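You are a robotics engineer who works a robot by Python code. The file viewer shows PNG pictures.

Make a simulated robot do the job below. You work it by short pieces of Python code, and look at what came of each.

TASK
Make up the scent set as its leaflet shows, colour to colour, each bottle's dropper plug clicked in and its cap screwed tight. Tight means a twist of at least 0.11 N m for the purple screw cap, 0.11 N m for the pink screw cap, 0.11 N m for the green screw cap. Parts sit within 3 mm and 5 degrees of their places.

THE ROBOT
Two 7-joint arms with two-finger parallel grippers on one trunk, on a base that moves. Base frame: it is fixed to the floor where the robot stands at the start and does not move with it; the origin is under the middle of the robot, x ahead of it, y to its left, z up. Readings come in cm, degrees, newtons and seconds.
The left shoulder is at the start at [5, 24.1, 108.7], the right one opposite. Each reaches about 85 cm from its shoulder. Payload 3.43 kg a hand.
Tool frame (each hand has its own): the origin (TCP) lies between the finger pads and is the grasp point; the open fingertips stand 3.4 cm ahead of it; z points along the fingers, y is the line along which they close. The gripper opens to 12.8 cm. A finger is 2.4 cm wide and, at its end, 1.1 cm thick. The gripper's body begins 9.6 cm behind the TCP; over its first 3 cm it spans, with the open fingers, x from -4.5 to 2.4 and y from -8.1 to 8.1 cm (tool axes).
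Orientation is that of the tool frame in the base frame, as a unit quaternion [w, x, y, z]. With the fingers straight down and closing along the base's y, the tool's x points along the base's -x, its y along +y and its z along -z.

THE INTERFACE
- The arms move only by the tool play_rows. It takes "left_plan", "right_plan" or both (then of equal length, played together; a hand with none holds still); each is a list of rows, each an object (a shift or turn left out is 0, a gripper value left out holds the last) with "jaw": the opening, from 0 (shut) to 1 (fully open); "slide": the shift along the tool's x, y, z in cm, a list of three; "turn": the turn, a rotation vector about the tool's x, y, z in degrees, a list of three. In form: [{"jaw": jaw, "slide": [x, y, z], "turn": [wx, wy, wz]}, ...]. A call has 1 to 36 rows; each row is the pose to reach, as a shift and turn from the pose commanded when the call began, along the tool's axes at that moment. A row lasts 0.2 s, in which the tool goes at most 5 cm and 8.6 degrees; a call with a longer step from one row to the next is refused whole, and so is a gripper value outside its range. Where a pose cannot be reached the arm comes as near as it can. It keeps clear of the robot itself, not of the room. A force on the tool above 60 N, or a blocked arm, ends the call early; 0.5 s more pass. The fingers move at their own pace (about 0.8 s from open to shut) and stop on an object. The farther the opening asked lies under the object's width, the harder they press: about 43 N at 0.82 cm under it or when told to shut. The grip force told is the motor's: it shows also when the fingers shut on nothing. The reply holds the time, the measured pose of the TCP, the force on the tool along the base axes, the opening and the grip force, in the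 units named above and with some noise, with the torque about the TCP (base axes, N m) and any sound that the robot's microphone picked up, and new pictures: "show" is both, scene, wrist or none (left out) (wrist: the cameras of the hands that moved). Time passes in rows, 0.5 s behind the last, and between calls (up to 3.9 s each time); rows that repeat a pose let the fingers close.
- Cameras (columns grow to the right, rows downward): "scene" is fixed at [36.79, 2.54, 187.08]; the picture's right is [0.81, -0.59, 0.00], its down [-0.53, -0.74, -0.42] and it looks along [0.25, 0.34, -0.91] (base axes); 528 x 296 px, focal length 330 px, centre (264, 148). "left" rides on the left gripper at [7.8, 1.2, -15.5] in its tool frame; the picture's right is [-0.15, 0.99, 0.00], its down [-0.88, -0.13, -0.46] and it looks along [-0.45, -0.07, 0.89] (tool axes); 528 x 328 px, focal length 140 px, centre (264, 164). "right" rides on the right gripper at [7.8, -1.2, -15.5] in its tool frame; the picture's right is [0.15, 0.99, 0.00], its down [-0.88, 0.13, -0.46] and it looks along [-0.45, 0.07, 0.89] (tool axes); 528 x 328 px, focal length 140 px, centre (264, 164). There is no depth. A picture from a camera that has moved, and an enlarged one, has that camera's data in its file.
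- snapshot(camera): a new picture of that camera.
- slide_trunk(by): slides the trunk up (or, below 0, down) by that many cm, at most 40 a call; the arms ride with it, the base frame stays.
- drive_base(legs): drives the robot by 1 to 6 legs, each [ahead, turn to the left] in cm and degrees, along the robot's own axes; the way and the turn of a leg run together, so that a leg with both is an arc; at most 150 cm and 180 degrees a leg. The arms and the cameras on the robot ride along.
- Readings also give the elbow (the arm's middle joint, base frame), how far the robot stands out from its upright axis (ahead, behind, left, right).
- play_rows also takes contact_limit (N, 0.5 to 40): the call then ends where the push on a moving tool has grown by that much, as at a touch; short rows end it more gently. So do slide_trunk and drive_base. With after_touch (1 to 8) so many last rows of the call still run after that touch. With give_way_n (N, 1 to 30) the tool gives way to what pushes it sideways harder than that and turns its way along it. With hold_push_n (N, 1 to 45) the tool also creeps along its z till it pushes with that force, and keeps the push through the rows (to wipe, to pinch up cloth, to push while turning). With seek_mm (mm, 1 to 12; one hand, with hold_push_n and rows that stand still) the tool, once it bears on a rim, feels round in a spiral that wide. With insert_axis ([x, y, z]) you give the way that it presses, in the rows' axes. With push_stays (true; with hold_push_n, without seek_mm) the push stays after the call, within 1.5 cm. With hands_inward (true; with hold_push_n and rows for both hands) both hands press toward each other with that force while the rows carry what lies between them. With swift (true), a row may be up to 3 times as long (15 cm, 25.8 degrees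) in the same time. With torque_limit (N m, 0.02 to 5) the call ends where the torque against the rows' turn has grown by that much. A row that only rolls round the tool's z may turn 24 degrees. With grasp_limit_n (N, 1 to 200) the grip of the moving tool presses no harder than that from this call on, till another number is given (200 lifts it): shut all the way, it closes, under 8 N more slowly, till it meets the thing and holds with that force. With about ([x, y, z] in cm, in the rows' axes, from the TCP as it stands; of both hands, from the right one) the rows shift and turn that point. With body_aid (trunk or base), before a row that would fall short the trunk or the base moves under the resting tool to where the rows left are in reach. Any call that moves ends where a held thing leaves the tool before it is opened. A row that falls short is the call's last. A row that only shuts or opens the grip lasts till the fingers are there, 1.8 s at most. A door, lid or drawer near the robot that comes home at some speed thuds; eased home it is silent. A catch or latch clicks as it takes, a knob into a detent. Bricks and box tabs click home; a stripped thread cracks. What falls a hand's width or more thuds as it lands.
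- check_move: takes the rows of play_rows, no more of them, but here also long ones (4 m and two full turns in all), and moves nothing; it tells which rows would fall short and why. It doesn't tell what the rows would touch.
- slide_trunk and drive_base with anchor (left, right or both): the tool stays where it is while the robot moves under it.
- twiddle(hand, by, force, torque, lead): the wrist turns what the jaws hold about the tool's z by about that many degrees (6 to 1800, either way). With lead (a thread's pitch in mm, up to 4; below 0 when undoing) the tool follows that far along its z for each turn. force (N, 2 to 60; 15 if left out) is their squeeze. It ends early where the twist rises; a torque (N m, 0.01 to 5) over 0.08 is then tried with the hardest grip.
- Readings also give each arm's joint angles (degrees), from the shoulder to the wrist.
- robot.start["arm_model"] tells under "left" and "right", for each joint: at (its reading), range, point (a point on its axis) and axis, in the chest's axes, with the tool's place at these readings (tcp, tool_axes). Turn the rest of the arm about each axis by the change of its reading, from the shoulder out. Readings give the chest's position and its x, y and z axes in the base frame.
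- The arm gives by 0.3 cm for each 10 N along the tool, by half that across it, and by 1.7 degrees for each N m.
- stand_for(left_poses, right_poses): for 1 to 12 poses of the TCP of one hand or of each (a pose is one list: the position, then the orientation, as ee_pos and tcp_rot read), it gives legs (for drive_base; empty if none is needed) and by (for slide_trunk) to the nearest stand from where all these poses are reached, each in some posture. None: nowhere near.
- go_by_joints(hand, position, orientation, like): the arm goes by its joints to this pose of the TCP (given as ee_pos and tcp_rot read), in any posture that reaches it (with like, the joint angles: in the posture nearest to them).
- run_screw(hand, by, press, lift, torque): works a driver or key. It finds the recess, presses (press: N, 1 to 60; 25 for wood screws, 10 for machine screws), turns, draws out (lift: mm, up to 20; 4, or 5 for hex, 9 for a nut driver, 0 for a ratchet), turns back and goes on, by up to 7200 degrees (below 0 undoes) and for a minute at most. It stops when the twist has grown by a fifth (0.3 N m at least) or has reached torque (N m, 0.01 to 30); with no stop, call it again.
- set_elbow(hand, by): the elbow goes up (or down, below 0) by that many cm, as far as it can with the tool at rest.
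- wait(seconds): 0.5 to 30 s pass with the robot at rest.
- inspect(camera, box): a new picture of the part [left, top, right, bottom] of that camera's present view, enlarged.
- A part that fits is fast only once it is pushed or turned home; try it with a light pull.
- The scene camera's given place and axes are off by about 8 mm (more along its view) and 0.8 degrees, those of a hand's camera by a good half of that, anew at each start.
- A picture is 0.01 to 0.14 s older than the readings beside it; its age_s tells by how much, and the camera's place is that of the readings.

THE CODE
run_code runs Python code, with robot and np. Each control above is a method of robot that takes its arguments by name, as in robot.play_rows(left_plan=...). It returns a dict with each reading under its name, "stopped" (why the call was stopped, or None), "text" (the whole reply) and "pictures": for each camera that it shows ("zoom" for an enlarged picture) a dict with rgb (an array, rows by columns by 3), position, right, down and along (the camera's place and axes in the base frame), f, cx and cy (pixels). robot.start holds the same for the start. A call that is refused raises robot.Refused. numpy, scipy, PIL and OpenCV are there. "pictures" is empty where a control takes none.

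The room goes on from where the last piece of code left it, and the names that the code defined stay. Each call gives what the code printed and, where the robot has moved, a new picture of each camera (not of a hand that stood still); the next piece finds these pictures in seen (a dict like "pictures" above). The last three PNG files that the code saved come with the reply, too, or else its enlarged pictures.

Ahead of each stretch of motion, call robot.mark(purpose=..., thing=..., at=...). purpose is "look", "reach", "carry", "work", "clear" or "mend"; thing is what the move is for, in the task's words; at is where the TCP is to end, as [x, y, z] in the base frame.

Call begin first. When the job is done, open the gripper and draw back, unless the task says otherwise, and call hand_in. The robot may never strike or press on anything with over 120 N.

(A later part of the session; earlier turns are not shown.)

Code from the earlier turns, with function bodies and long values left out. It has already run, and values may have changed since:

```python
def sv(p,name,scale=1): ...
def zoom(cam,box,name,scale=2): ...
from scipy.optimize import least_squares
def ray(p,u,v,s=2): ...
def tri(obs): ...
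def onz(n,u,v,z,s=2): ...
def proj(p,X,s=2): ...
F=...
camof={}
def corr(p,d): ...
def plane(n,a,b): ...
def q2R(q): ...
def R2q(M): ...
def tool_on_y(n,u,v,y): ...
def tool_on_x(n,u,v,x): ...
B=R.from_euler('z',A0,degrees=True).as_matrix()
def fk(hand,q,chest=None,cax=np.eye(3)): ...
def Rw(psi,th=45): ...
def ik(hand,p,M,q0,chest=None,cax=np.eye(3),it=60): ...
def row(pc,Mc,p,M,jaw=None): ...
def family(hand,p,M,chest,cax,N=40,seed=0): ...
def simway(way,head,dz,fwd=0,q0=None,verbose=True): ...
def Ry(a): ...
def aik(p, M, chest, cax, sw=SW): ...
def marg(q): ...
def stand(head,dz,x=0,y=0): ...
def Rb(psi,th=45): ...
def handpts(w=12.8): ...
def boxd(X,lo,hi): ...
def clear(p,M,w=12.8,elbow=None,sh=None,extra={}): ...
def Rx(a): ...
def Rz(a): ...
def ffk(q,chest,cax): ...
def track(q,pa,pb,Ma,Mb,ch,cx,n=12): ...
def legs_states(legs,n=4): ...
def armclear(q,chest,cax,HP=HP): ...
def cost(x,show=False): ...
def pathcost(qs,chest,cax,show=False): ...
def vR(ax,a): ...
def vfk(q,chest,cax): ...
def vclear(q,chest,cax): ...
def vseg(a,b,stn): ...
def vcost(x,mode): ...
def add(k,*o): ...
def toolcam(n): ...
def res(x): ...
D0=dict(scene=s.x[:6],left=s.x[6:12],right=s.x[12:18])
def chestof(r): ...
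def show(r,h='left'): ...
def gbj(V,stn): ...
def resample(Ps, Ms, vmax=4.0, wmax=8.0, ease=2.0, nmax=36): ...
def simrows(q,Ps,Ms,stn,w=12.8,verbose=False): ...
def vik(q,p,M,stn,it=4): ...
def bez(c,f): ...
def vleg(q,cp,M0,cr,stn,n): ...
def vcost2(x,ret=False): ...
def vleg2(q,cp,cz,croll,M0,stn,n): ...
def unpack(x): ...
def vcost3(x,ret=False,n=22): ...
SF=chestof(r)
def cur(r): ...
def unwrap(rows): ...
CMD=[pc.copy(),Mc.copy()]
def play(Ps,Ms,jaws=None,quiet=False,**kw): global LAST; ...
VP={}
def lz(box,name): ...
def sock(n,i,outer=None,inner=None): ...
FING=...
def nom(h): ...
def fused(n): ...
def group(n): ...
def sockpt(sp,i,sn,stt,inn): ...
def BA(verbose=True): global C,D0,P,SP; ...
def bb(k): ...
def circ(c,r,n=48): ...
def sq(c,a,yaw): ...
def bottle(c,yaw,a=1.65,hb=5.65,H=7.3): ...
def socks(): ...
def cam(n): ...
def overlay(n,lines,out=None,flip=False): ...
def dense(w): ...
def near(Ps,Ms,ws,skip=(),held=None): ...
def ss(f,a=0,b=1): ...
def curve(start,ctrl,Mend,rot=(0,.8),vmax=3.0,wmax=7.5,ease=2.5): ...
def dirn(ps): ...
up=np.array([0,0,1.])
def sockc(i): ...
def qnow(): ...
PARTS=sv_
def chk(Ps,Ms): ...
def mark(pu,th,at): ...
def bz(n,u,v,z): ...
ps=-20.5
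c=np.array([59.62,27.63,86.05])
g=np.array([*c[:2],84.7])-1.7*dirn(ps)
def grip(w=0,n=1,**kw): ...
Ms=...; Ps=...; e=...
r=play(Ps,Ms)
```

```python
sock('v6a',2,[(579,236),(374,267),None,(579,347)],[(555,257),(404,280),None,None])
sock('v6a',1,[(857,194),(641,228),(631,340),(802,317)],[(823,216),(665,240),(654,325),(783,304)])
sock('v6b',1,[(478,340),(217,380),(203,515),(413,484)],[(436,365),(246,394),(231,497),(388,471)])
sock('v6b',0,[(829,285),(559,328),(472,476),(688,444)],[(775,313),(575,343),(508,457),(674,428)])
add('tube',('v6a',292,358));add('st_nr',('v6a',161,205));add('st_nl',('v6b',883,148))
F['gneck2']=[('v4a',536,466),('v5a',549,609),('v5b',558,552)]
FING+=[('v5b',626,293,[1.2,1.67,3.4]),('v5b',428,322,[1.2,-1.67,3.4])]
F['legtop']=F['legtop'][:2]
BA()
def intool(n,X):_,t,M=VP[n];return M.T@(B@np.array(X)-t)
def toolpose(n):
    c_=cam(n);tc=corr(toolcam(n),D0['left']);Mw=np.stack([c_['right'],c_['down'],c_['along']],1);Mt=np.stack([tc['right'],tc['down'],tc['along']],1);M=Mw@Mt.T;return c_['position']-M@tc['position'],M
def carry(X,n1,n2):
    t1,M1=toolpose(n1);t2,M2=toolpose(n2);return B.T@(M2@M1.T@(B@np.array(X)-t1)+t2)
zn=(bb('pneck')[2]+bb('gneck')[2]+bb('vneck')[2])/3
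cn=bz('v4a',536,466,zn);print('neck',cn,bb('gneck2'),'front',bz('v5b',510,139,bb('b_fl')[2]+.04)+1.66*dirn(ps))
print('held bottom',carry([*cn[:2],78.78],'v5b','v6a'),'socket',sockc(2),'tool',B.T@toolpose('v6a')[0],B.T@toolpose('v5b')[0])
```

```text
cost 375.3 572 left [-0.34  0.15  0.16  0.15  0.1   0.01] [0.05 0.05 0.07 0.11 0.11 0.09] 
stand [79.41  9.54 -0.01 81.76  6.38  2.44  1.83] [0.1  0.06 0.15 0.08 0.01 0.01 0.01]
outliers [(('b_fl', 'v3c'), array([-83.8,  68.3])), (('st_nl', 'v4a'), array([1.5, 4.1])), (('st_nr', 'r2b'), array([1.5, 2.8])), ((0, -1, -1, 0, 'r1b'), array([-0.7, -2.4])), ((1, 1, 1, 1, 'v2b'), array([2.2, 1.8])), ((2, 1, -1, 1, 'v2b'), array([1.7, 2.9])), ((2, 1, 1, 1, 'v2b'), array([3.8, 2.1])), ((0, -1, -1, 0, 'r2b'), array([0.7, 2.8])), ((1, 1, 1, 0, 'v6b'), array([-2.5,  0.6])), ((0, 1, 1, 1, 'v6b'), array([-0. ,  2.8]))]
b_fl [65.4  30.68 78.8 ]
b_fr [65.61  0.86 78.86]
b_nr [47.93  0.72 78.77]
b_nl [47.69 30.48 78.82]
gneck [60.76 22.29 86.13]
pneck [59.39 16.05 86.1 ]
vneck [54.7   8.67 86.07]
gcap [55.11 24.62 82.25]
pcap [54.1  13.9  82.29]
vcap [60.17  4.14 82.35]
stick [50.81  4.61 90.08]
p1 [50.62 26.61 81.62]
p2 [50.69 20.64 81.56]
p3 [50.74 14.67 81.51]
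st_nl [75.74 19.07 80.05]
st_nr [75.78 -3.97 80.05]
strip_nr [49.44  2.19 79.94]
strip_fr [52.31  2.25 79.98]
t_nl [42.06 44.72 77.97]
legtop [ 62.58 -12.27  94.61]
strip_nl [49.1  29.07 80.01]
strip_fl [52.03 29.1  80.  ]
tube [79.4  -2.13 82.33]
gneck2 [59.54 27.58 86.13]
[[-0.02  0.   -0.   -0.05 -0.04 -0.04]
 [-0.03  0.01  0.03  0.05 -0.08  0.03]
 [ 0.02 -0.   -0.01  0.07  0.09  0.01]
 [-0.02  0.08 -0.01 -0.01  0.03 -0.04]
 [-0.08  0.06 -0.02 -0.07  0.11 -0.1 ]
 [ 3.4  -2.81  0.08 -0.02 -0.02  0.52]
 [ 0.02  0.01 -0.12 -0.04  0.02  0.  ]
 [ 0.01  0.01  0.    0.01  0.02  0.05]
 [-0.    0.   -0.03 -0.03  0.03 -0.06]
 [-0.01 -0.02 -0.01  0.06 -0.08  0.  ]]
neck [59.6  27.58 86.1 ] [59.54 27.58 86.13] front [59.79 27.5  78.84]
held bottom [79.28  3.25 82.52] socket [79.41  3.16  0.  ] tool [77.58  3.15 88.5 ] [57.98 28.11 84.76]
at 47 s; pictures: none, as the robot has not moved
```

```python
F['p1']=[o for o in F['p1'] if o[0]!='v3c'];add('p2',('v3c',95,151))
def line(ds,M=None):
    b0=B.T@CMD[0];return [B@(b0+np.array(d,float)) for d in ds],[CMD[1] if M is None else M]*len(ds)
cx_=np.array([.08,-.08,0])
Ps,Ms=line([cx_-z*up for z in(.3,.7,1.1,1.5,1.9,2.2,2.4,2.55,2.7)])
r=play(Ps,Ms,contact_limit=4)
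lz([205,70,335,185],'v7a');overlay('v7a',socks(),flip=True)
```

```text
stopped: stopped in row 5 (left hand): the force on the tool changed by as much as was asked; the commanded pose now lies on the row's line, as far along as the tool got | clock 48.5
 pos [77.96  3.19 87.41] psi 0.3 tilt 44.8 F [-0.44  0.97 -1.6 ] T [0.05 0.08 0.01] w 3.34 g 21.8
 q [29.1, -10.5, 25.8, 88.0, -13.2, -65.8, -12.1] elbow [33. -2. 96.] chest z 121.49
 extra {"left joints allow a turn about the tool's z of": [280.0, -30.0], 'stopped in row 5 (left hand)': "the force on the tool changed by as much as was asked; the commanded pose now lies on the row's line, as far along as the tool got"}
 meas-cmd [0. 0. 0.] [0. 0. 0.]
at 49 s; pictures: scene, left, v7a.png, v7a_o.png
```

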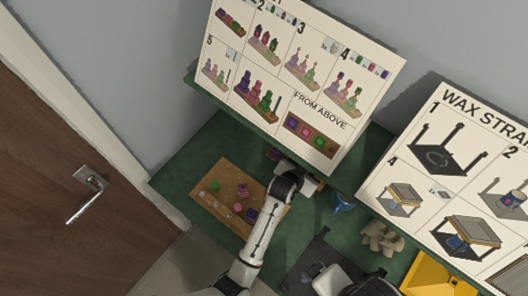

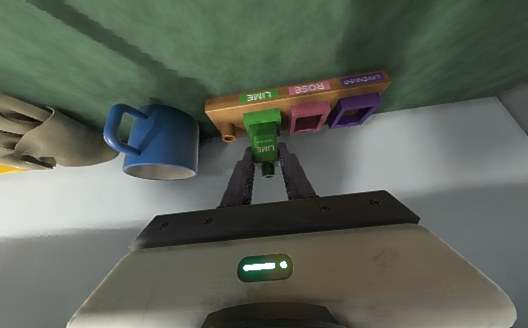

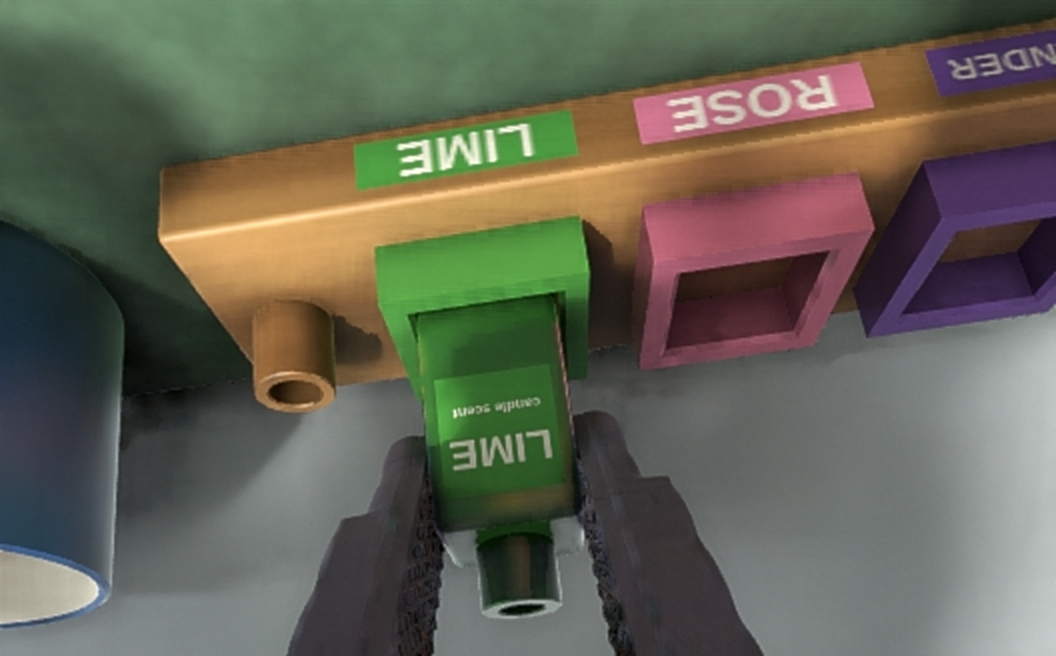

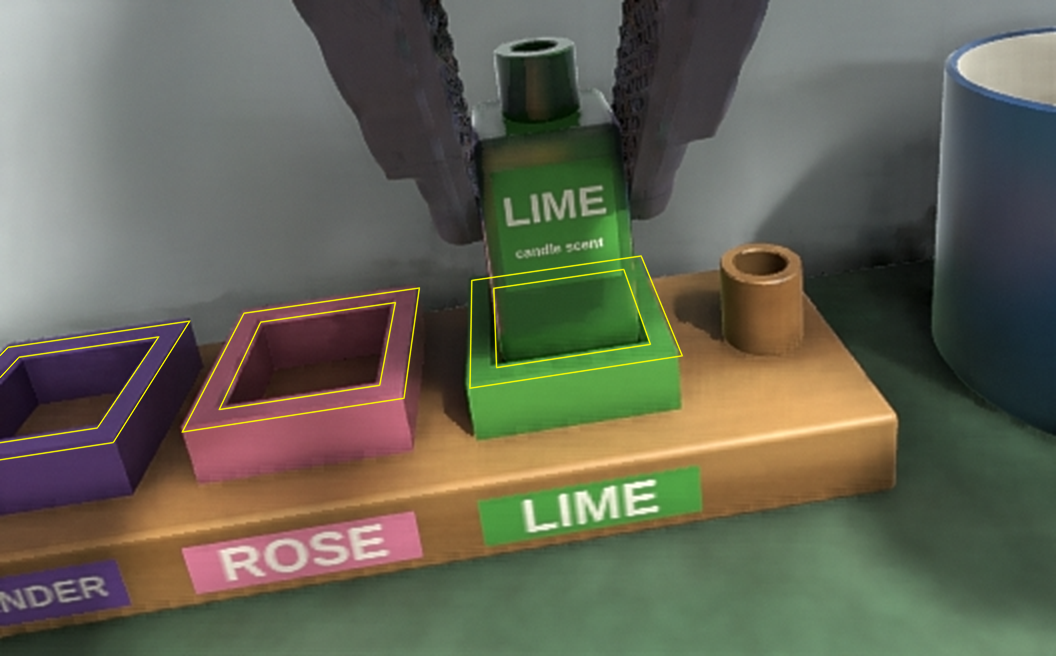

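```python
print(B.T@CMD[0])
cx_=np.array([-.05,0.02,0])
Ps,Ms=line([cx_-z*up for z in(.25,.5,.75,1.0,1.2,1.35,1.5,1.6,1.7)])
r=play(Ps,Ms,contact_limit=6)
lz([205,70,335,185],'v8a');overlay('v8a',socks()+bottle(sockc(2)+87.35*up,0,a=1.7),flip=True)
```

```text
[77.89  3.13 87.34]
stopped: stopped in row 9 (left hand): the force on the tool changed by as much as was asked; the commanded pose now lies on the row's line, as far along as the tool got | clock 51.0
 pos [77.93  3.15 86.18] psi 0.1 tilt 45.1 F [0.25 1.49 0.9 ] T [-0.01 -0.05 -0.03] w 3.34 g 21.2
 q [28.1, -10.4, 26.0, 86.8, -12.6, -63.6, -12.0] elbow [32. -2. 96.] chest z 121.49
 extra {"left joints allow a turn about the tool's z of": [280.0, -30.0], 'stopped in row 9 (left hand)': "the force on the tool changed by as much as was asked; the commanded pose now lies on the row's line, as far along as the tool got"}
 meas-cmd [0. 0. 0.] [0. 0. 0.]
at 51 s; pictures: scene, left, v8a.png, v8a_o.png
```

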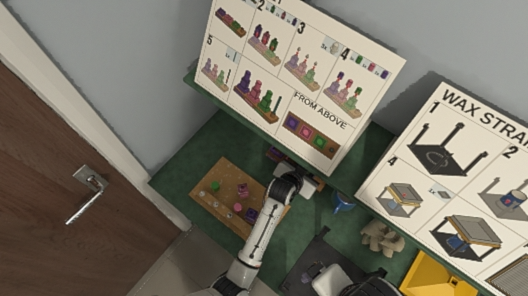

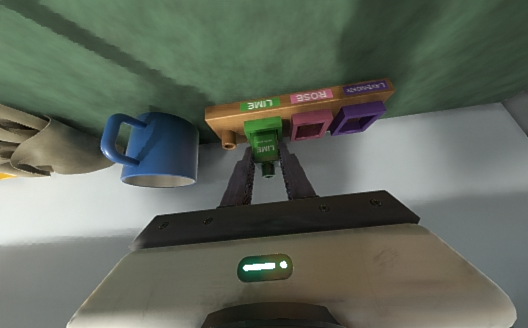

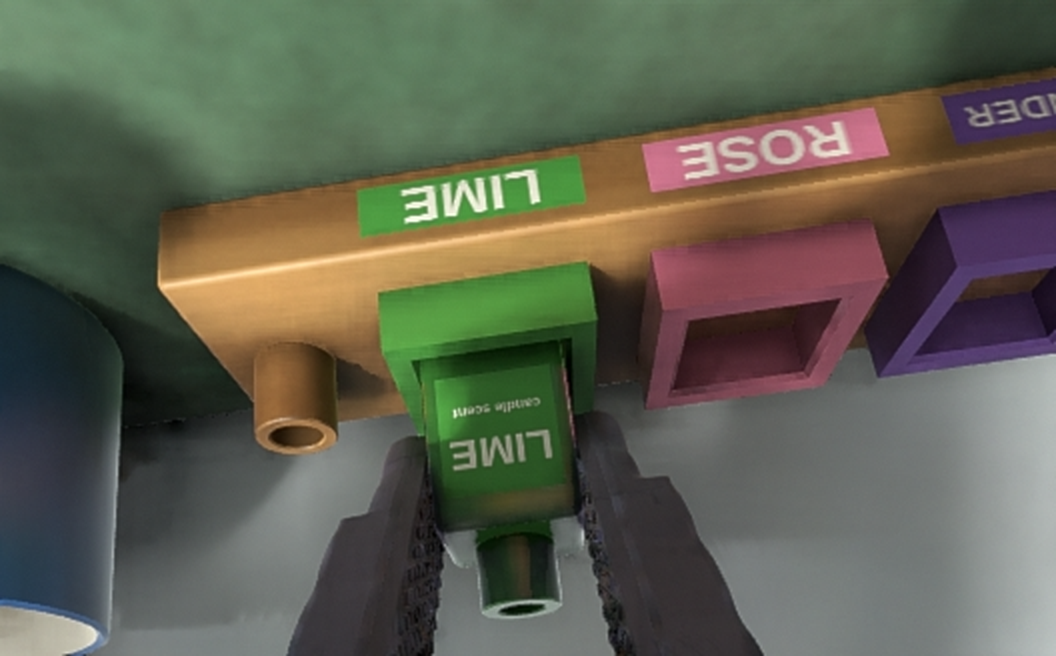

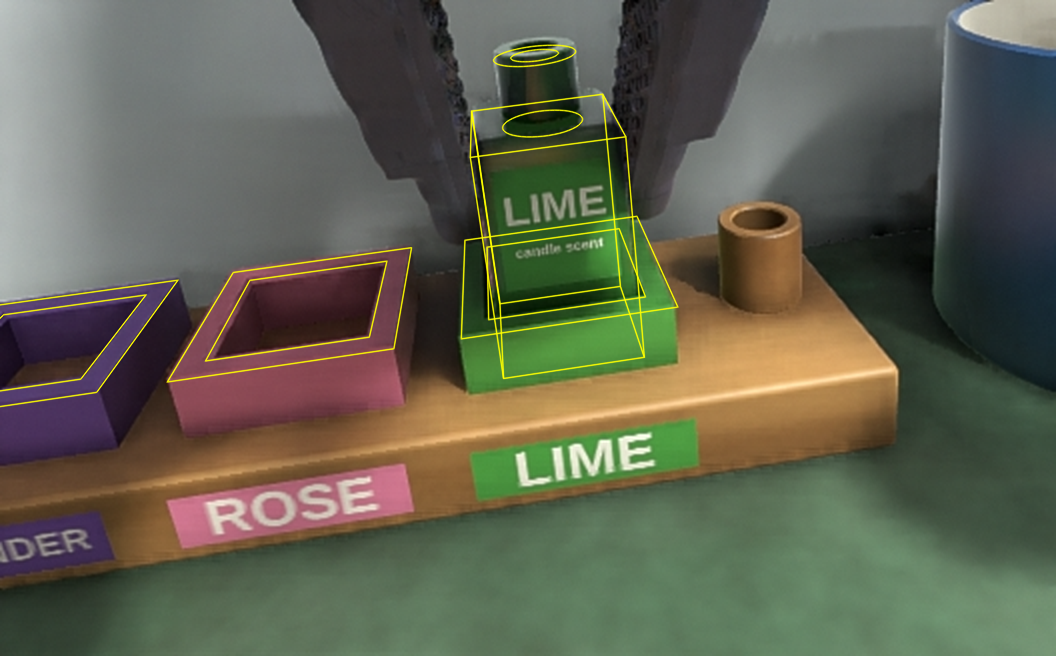

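```python
def onn(n,u,v,nn):
    o,d=ray(cam(n),u,v);o=B.T@o;d=B.T@d;return o+d*(nn-o[0])/d[0]
print('socket foot',onn('v8a',379,293,SP[0]-SP[5]),onn('v8a',590,262,SP[0]-SP[5]),onn('v6a',371,214,SP[0]-SP[5]),'bottle',carry([*cn[:2],78.82],'v5b','v8a'))
sock('v7a',2,[(591,271),(378,302),None,(588,378)],[(566,290),(408,314),None,None]);sock('v7a',1,[(874,229),(652,263),(640,369),(815,346)],[(838,249),(678,274),None,None]);add('tube',('v7a',295,391),('v8a',296,435))
sock('v8a',2,[(598,319),(382,350),None,None],[(571,338),(412,361),None,None]);sock('v8a',1,[(889,278),(661,311),(646,409),(825,386)],[(852,297),(688,321),None,None])
ps=-40;c=bb('pneck');g=np.array([*c[:2],84.7])-1.7*dirn(ps);top=g+5.6*up;b0=B.T@CMD[0]
mark('clear','green bottle',b0+5*up)
r=grip(4.5,quiet=True);lz([205,70,335,185],'v9a')
PARTS['gb']=['bottle',sockc(2)+87.45*up,0]
Ps,Ms=curve(CMD,[b0+[-3,0,4],b0+[-7,0,7],top+[4,-3,2.5],top+1.5*up,top],Rb(ps),rot=(.25,.9),vmax=3,ease=2.5);simrows(qnow(),Ps,Ms,SF,4.5);near(Ps,Ms,4.5)
mark('reach','pink bottle',g)
r=play(Ps,Ms,[4.5]*4+[4.8]*(len(Ps)-4))
lz([190,50,340,170],'v10a');overlay('v10a',bottle(c,ps,a=1.7)+socks()+bottle(PARTS['gb'][1],0,a=1.7),flip=True)
```

```text
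socket foot [76.97  0.83 80.3 ] [76.97  5.71 80.32] [76.97  0.74 80.2 ] bottle [79.52  3.23 80.2 ]
sim: rows 12 worst (-1.1, 'body') joint margin 8 err 0.0 end q [   7.   10.   52.  112.   46. -106.  -57.] elbow [25. 12. 92.]
near: [('gb', 0.51), ('tube', 1.55), ('pb', 1.59), ('sock', 1.77), ('stand', 3.47), ('vb', 4.08), ('wallB', 4.91)]
stopped: None | clock 54.6
 pos [58.09 17.17 90.22] psi -40.0 tilt 44.9 F [1.32 0.22 0.3 ] T [-0.02  0.03  0.04] w 4.86 g 0.1
 q [-0.6, 16.5, 46.5, 112.0, 54.2, -97.8, -50.4] elbow [22. 16. 92.] chest z 121.52
 extra {"left joints allow a turn about the tool's z of": [130.0, -240.0]}
 meas-cmd [-0.03  0.03 -0.12] [ 0.22  0.   -0.1 ]
at 55 s; pictures: scene, left, v9a.png, v10a.png, v10a_o.png
```

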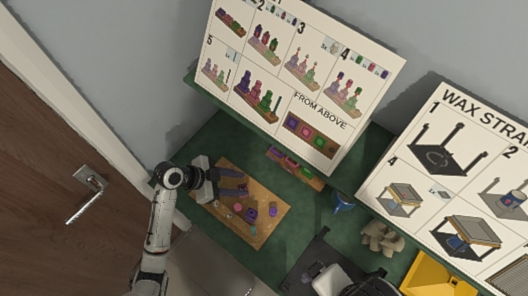

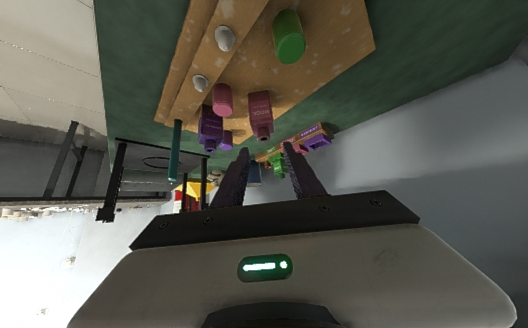

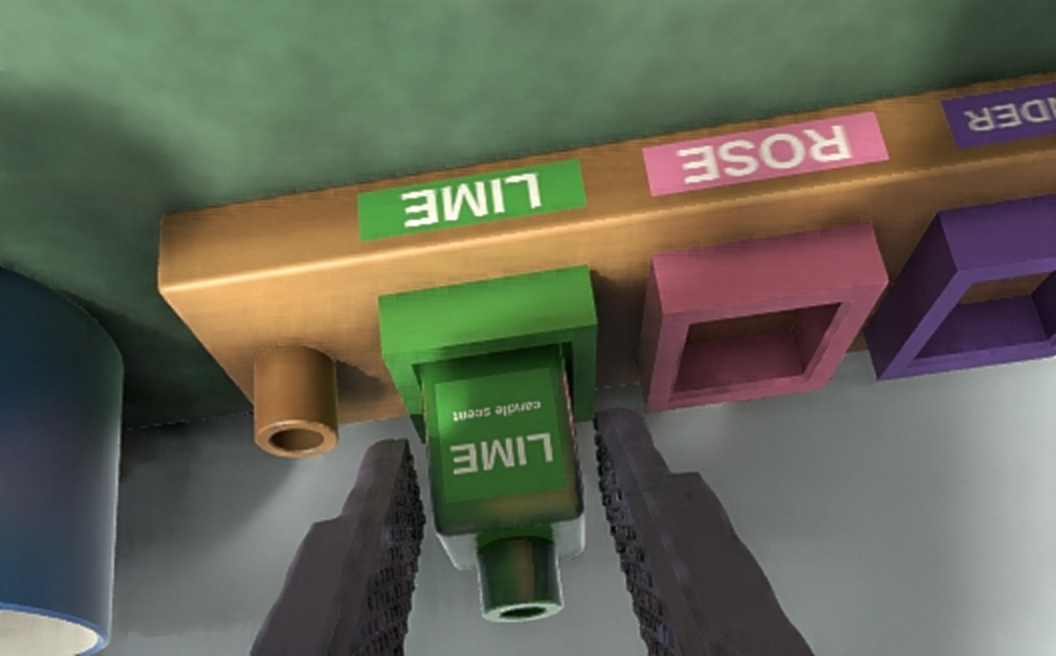

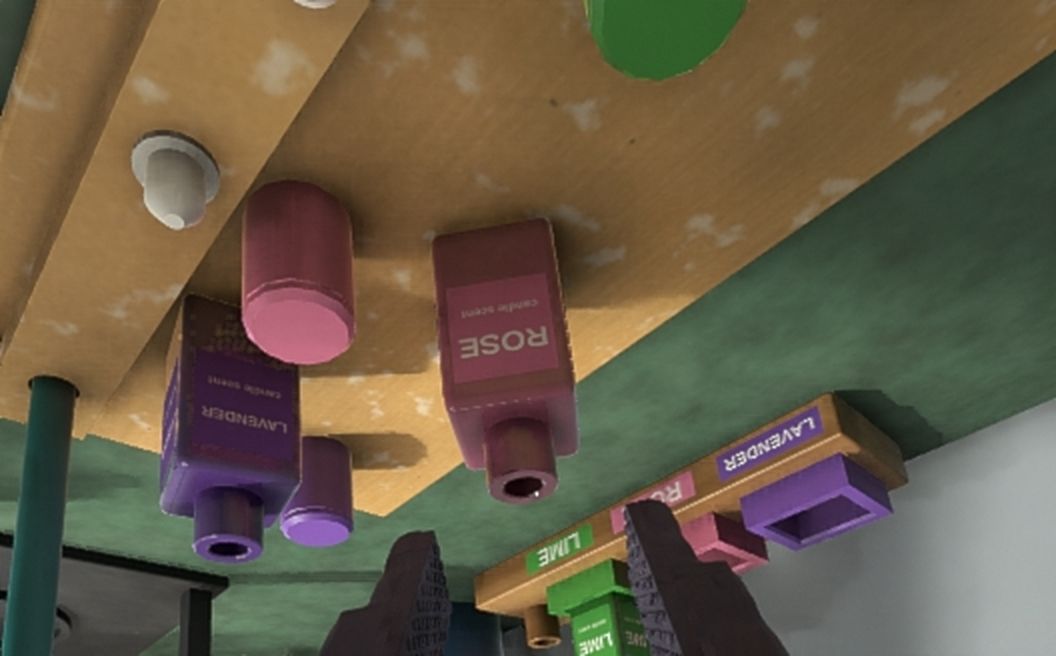

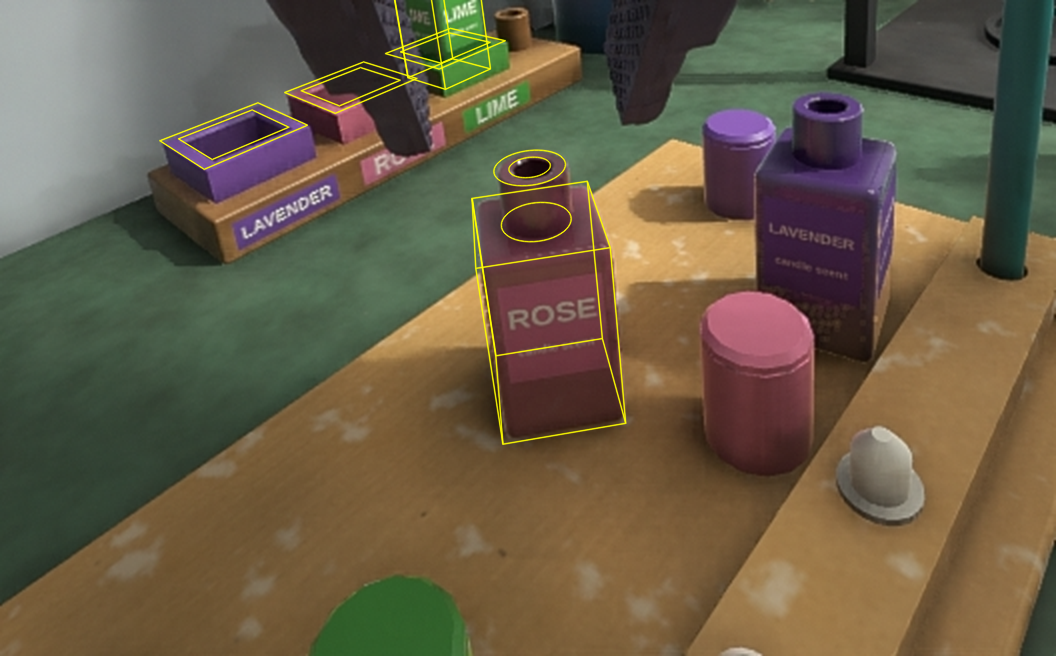

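```python
add('pneck',('v10a',523,487));add('vneck',('v10a',228,549));add('pcap',('v10a',301,331));add('vcap',('v10a',316,531));add('p3',('v10a',174,221));add('b_fr',('v10a',384,516));add('tube',('v10a',543,641))
sock('v10a',0,[(850,486),(744,529),(796,550),(893,513)],[(846,495),(766,527),(802,541),(874,511)])
Ps,Ms=curve(CMD,[g+3*up,g],Rb(ps),vmax=1.2,ease=1.5);near(Ps,Ms,4.85)
r=play(Ps,Ms,contact_limit=5)
if r['stopped'] is None:
    lz([215,105,315,190],'v11a')
    r=grip(0);lz([215,105,315,190],'v11b')
    if 3.1<r['left_grip_width']<3.5:
        held=(np.vstack(bottle(c,ps))-g)@B.T@Rb(ps);e=sockc(1)+[-1.7,0,88.3]
        Ps,Ms=curve(CMD,[g+5*up,g+7*up+[4,0,0],e+[-4,1,2],e+1.5*up,e],Rb(0),rot=(.15,.85),vmax=2.6,ease=3);simrows(qnow(),Ps,Ms,SF,3.3);near(Ps,Ms,3.3,skip=['pb'],held=held)
        mark('carry','pink bottle',e-2.2*up)
        r=play(Ps,Ms)
        lz([195,70,340,185],'v12a');overlay('v12a',socks(),flip=True)
```

```text
near: [('pc', 0.69), ('pb', 0.71), ('board', 2.7), ('vb', 2.71), ('p3', 4.13), ('strip', 4.55), ('gc', 4.66)]
stopped: None | clock 57.3
 pos [58.18 17.12 84.62] psi -39.7 tilt 45.0 F [ 0.07 -0.12 -0.7 ] T [-0.04  0.    0.02] w 4.86 g 0.0
 q [-3.5, 13.2, 45.1, 105.9, 52.7, -90.0, -57.6] elbow [20. 15. 92.] chest z 121.52
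 extra {"left joints allow a turn about the tool's z of": [130.0, -340.0]}
 meas-cmd [ 0.04 -0.05 -0.14] [ 0.23 -0.06 -0.  ]
stopped: None | clock 58.5
 pos [58.16 17.11 84.61] psi -39.7 tilt 44.8 F [0.08 0.6  0.7 ] T [-0.02 -0.   -0.02] w 3.32 g 24.5
 q [-3.5, 13.2, 45.1, 105.9, 52.7, -90.0, -57.6] elbow [20. 15. 92.] chest z 121.52
 extra {'left_mean force': [0.01, 0.07, 0.13], 'right_mean force': [0.14, 0.03, 0.07], "left joints allow a turn about the tool's z of": [130.0, -340.0]}
 meas-cmd [ 0.04 -0.05 -0.15] [0.24 0.02 0.06]
sim: rows 12 worst (4.3, 'wallB') joint margin 21 err 0.0 end q [ 26.   3.  22.  90.  -0. -70. -10.] elbow [33.  5. 94.]
near: [('held-board', 0.7), ('held-sock', 0.7), ('pc', 1.56), ('gb', 1.93), ('held-pc', 2.12), ('held-stand', 2.4), ('held-gb', 3.08)]
stopped: None | clock 61.2
 pos [77.77  9.45 88.35] psi -0.2 tilt 44.9 F [-0.1   0.35 -0.9 ] T [-0.04  0.01 -0.01] w 3.32 g 24.1
 q [25.9, 2.5, 22.6, 89.3, -0.6, -69.8, -10.1] elbow [33.  5. 95.] chest z 121.52
 extra {"left joints allow a turn about the tool's z of": [230.0, -80.0]}
 meas-cmd [ 0.06 -0.06 -0.04] [ 0.05  0.1  -0.2 ]
at 61 s; pictures: scene, left, v11b.png, v12a.png, v12a_o.png
```

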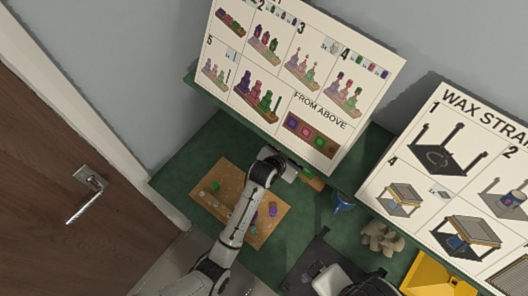

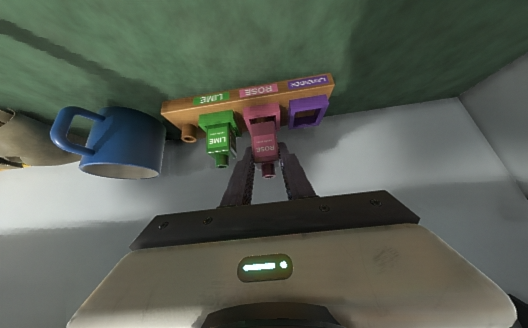

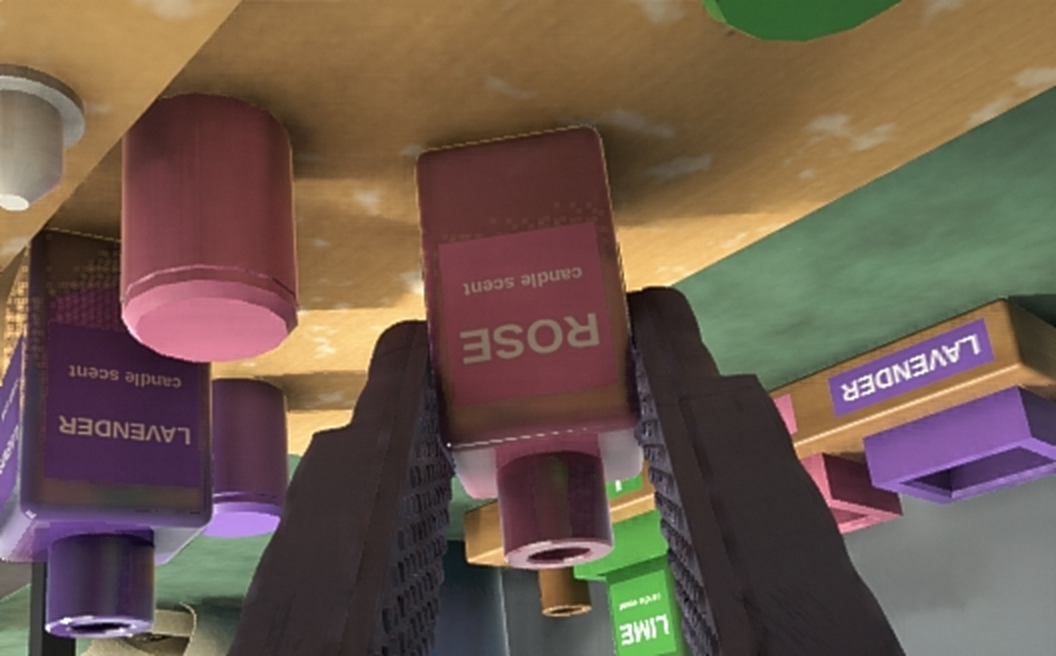

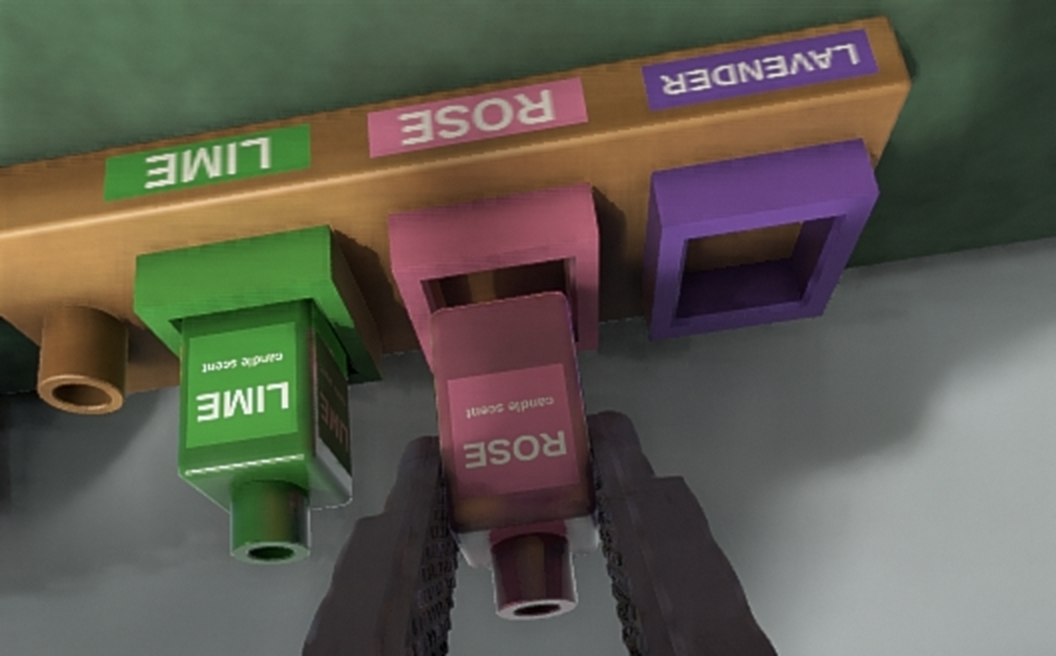

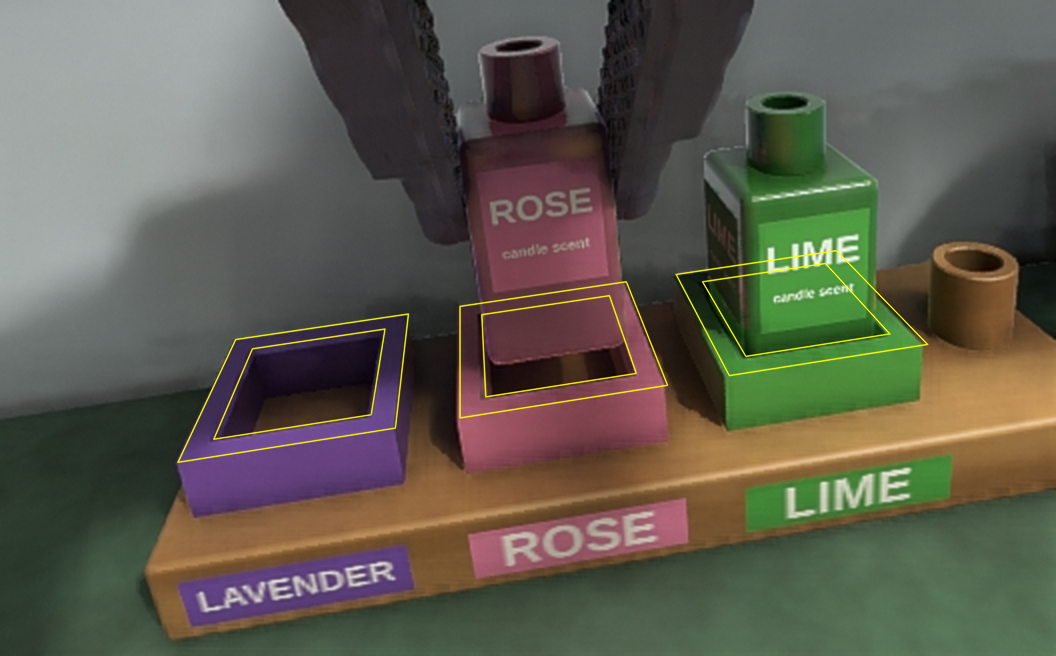

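```python
def standfit(n,obs,zs=.05):
    c_=cam(n);O=[]
    for i,outer,inner in obs:
        for inn,L_ in((0,outer),(1,inner)):
            for (sn,stt),uv in zip([(-1,1),(-1,-1),(1,-1),(1,1)],L_ or []):
                if uv:O.append((i,sn,stt,inn,uv))
    def f(x):
        sp=SP.copy();sp[:4]+=x[:4];cc=corr(c_,np.r_[0,0,0,x[4:]])
        return np.concatenate([(proj(cc,sockpt(sp,*o[:4]))-o[4])/1.5 for o in O]+[[x[3]/zs],x[4:]/.1])
    s=least_squares(f,np.zeros(7),loss='soft_l1');sd=np.sqrt(np.diag(np.linalg.inv(s.jac.T@s.jac)));sp=SP.copy();sp[:4]+=s.x[:4]
    cs=[B.T@sockpt(sp,i,0,0,0) for i in range(3)];print(n,'stand delta',s.x[:4],'sd',sd[:4],'cost',round(s.cost,1),cs);return sp,cs
o12=[(0,[(879,193),(663,228),(651,340),(821,316)],[(844,214),(686,239),(674,324),(803,303)]),(1,[(599,236),(393,268),None,(597,347)],[(574,257),(423,280)]),(2,[(331,280),(135,310),None,(381,380)],[(311,299),(170,320)])]
sp,cs=standfit('v12a',o12)
standfit('v8a',[(2,[(598,319),(382,350)],[(571,338),(412,361)]),(1,[(889,278),(661,311),(646,409),(825,386)],[(852,297),(688,321)])])
standfit('v6a',[(2,[(579,236),(374,267),None,(579,347)],[(555,257),(404,280)]),(1,[(857,194),(641,228),(631,340),(802,317)],[(823,216),(665,240)])])
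print('held',carry([*bb('pneck')[:2],78.82],'v11b','v12a'),B.T@toolpose('v12a')[0])
zoom('right',[275,155,375,215],'r5b');camof['r5b']='right'
```

```text
v12a stand delta [ 0.08  0.08 -0.03 -0.07] sd [0.04 0.04 0.21 0.04] cost 9.3 [array([79.5, 16. , 81.7]), array([79.49,  9.62, 81.7 ]), array([79.49,  3.24, 81.7 ])]
v8a stand delta [ 0.1   0.05 -0.07  0.  ] sd [0.06 0.04 0.32 0.03] cost 4.1 [array([79.52, 15.97, 81.76]), array([79.52,  9.59, 81.76]), array([79.51,  3.21, 81.76])]
v6a stand delta [-0.02 -0.01  0.04  0.  ] sd [0.05 0.04 0.28 0.04] cost 3.5 [array([79.39, 15.91, 81.77]), array([79.39,  9.54, 81.77]), array([79.4 ,  3.16, 81.77])]
held [79.42  9.48 82.49] [77.75  9.47 88.3 ]
at 61 s; pictures: r5b.png
```

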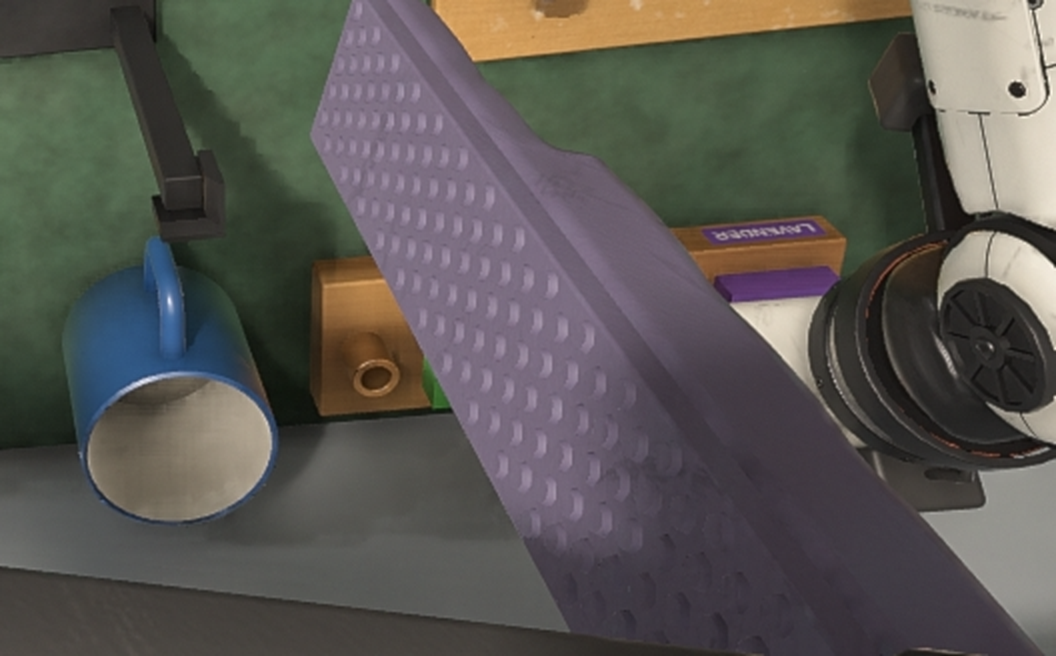

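```python
for i,o,inn in o12:sock('v12a',i,o,inn)
add('tube',('v12a',81,395));F['gn']=[('v9a',522,611),('v12a',270,552)]
cx_=np.array([0,0.08,0])
Ps,Ms=line([cx_-z*up for z in(.3,.65,1.0,1.35,1.65,1.9,2.1,2.25,2.4,2.5,2.6)])
r=play(Ps,Ms,contact_limit=7)
lz([195,70,340,185],'v13a');print('held',carry([*bb('pneck')[:2],78.82],'v11b','v13a'))
```

```text
stopped: None | clock 63.6
 pos [77.75  9.62 86.1 ] psi -0.3 tilt 45.2 F [ 0.05 -0.54  4.5 ] T [ 0.05 -0.05  0.01] w 3.32 g 24.6
 q [24.3, 2.4, 22.9, 86.8, 0.2, -65.5, -10.5] elbow [32.  5. 94.] chest z 121.53
 extra {"left joints allow a turn about the tool's z of": [280.0, -90.0]}
 meas-cmd [ 0.03 -0.03  0.31] [ 0.05 -0.21 -0.32]
held [79.43  9.59 80.28]
at 64 s; pictures: scene, left, v13a.png
```

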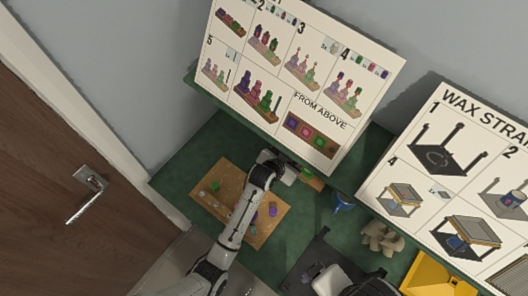

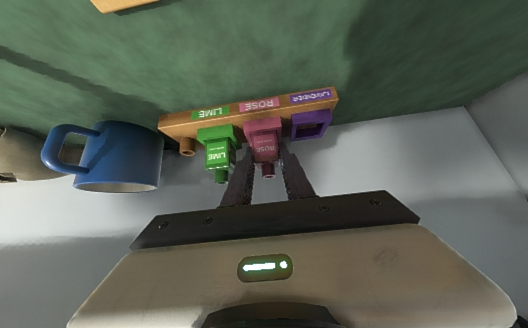

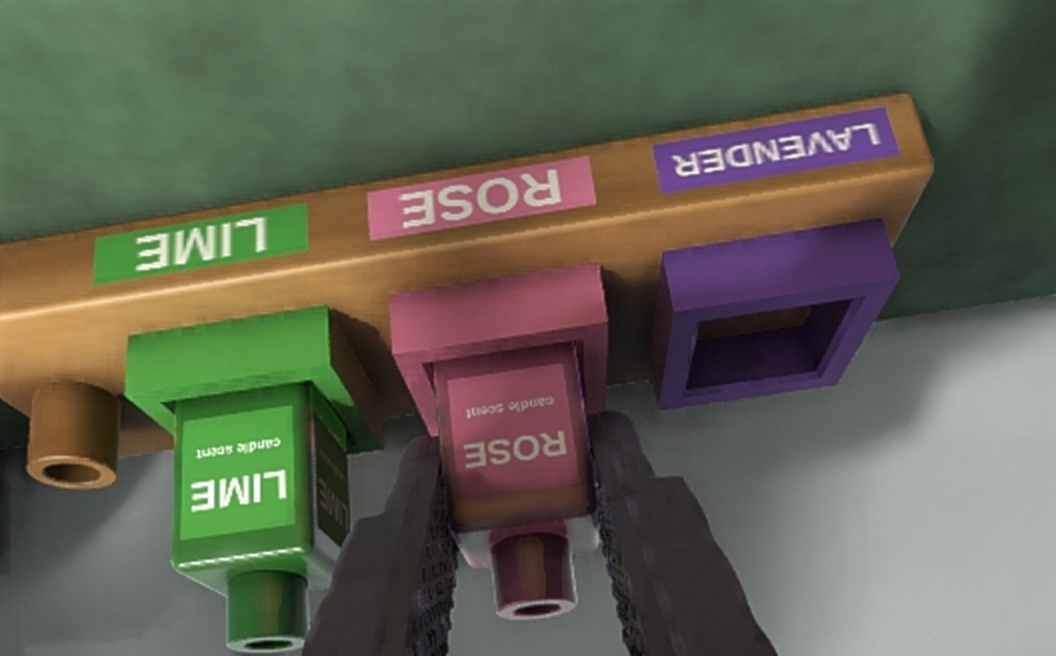

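```python
sock('v13a',0,[(899,277),(671,311),(659,409),(835,385)],[(862,296),(699,319),(684,395),(816,374)]);sock('v13a',1,[(608,320),(393,352),None,(606,411)],[(582,339),(424,363)]);sock('v13a',2,[(330,362),(125,393),None,(383,446)],[(310,381),(161,403)]);add('tube',('v13a',70,471));add('gn',('v13a',267,644))
PARTS['pb']=['bottle',sockc(1)+87.5*up,0]
ps=-79;c=bb('vneck');g=np.array([*c[:2],84.7])-1.7*dirn(ps);top=g+5.4*up;b0=B.T@CMD[0]
Ps,Ms=curve(CMD,[b0+[-3,0,4],b0+[-7,0,6],top+[6,1,1],top+[1,0,1],top],Rb(ps),rot=(.2,.95),vmax=3,wmax=8,ease=2.5);qq=simrows(qnow(),Ps,Ms,SF,4.5);near(Ps,Ms,4.6)
P2,M2=curve((Ps[-1],Ms[-1]),[g+3*up,g],Rb(ps),vmax=1.2,ease=1.5);near(P2,M2,4.6);chk(Ps+P2,Ms+M2)
```

```text
sim: rows 15 worst (1.1, 'stick') joint margin 4 err 0.0 end q [   3.   25.   35.  102.   70. -111.  -71.] elbow [25. 20. 94.]
near: [('pb', 0.55), ('gb', 1.36), ('vb', 1.36), ('sock', 1.41), ('stick', 1.44), ('stand', 3.11), ('wallB', 5.06)]
near: [('vb', 0.6), ('stick', 1.44), ('strip', 1.5), ('pc', 2.49), ('board', 2.7), ('vc', 2.8), ('p3', 4.21)]
check: every row is in reach
at 64 s; pictures: scene
```

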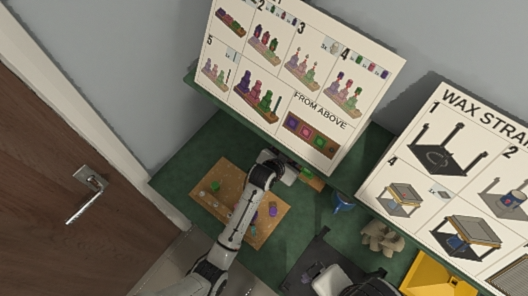

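```python
mark('clear','pink bottle',b0+[-4,0,4])
r=grip(4.5,quiet=True);lz([195,80,340,195],'v14a')
mark('reach','purple bottle',g)
r=play(Ps,Ms)
lz([190,50,340,190],'v15a');overlay('v15a',bottle(c,ps,a=1.7)+[circ(bb('stick'),.55),circ(bb('vcap'),1.2),circ(bb('pcap'),1.2)],flip=True)
```

```text
stopped: None | clock 68.2
 pos [54.17 10.26 90.08] psi -78.8 tilt 45.0 F [ 0.23 -0.28  0.2 ] T [ 0.06 -0.02 -0.01] w 4.54 g 0.1
 q [-4.6, 35.7, 28.6, 102.3, 81.1, -98.8, -67.9] elbow [22. 25. 97.] chest z 121.55
 extra {"left joints allow a turn about the tool's z of": [100.0, -240.0]}
 meas-cmd [-0.15 -0.   -0.09] [ 0.1  -0.31 -0.14]
at 68 s; pictures: scene, left, v14a.png, v15a.png, v15a_o.png
```

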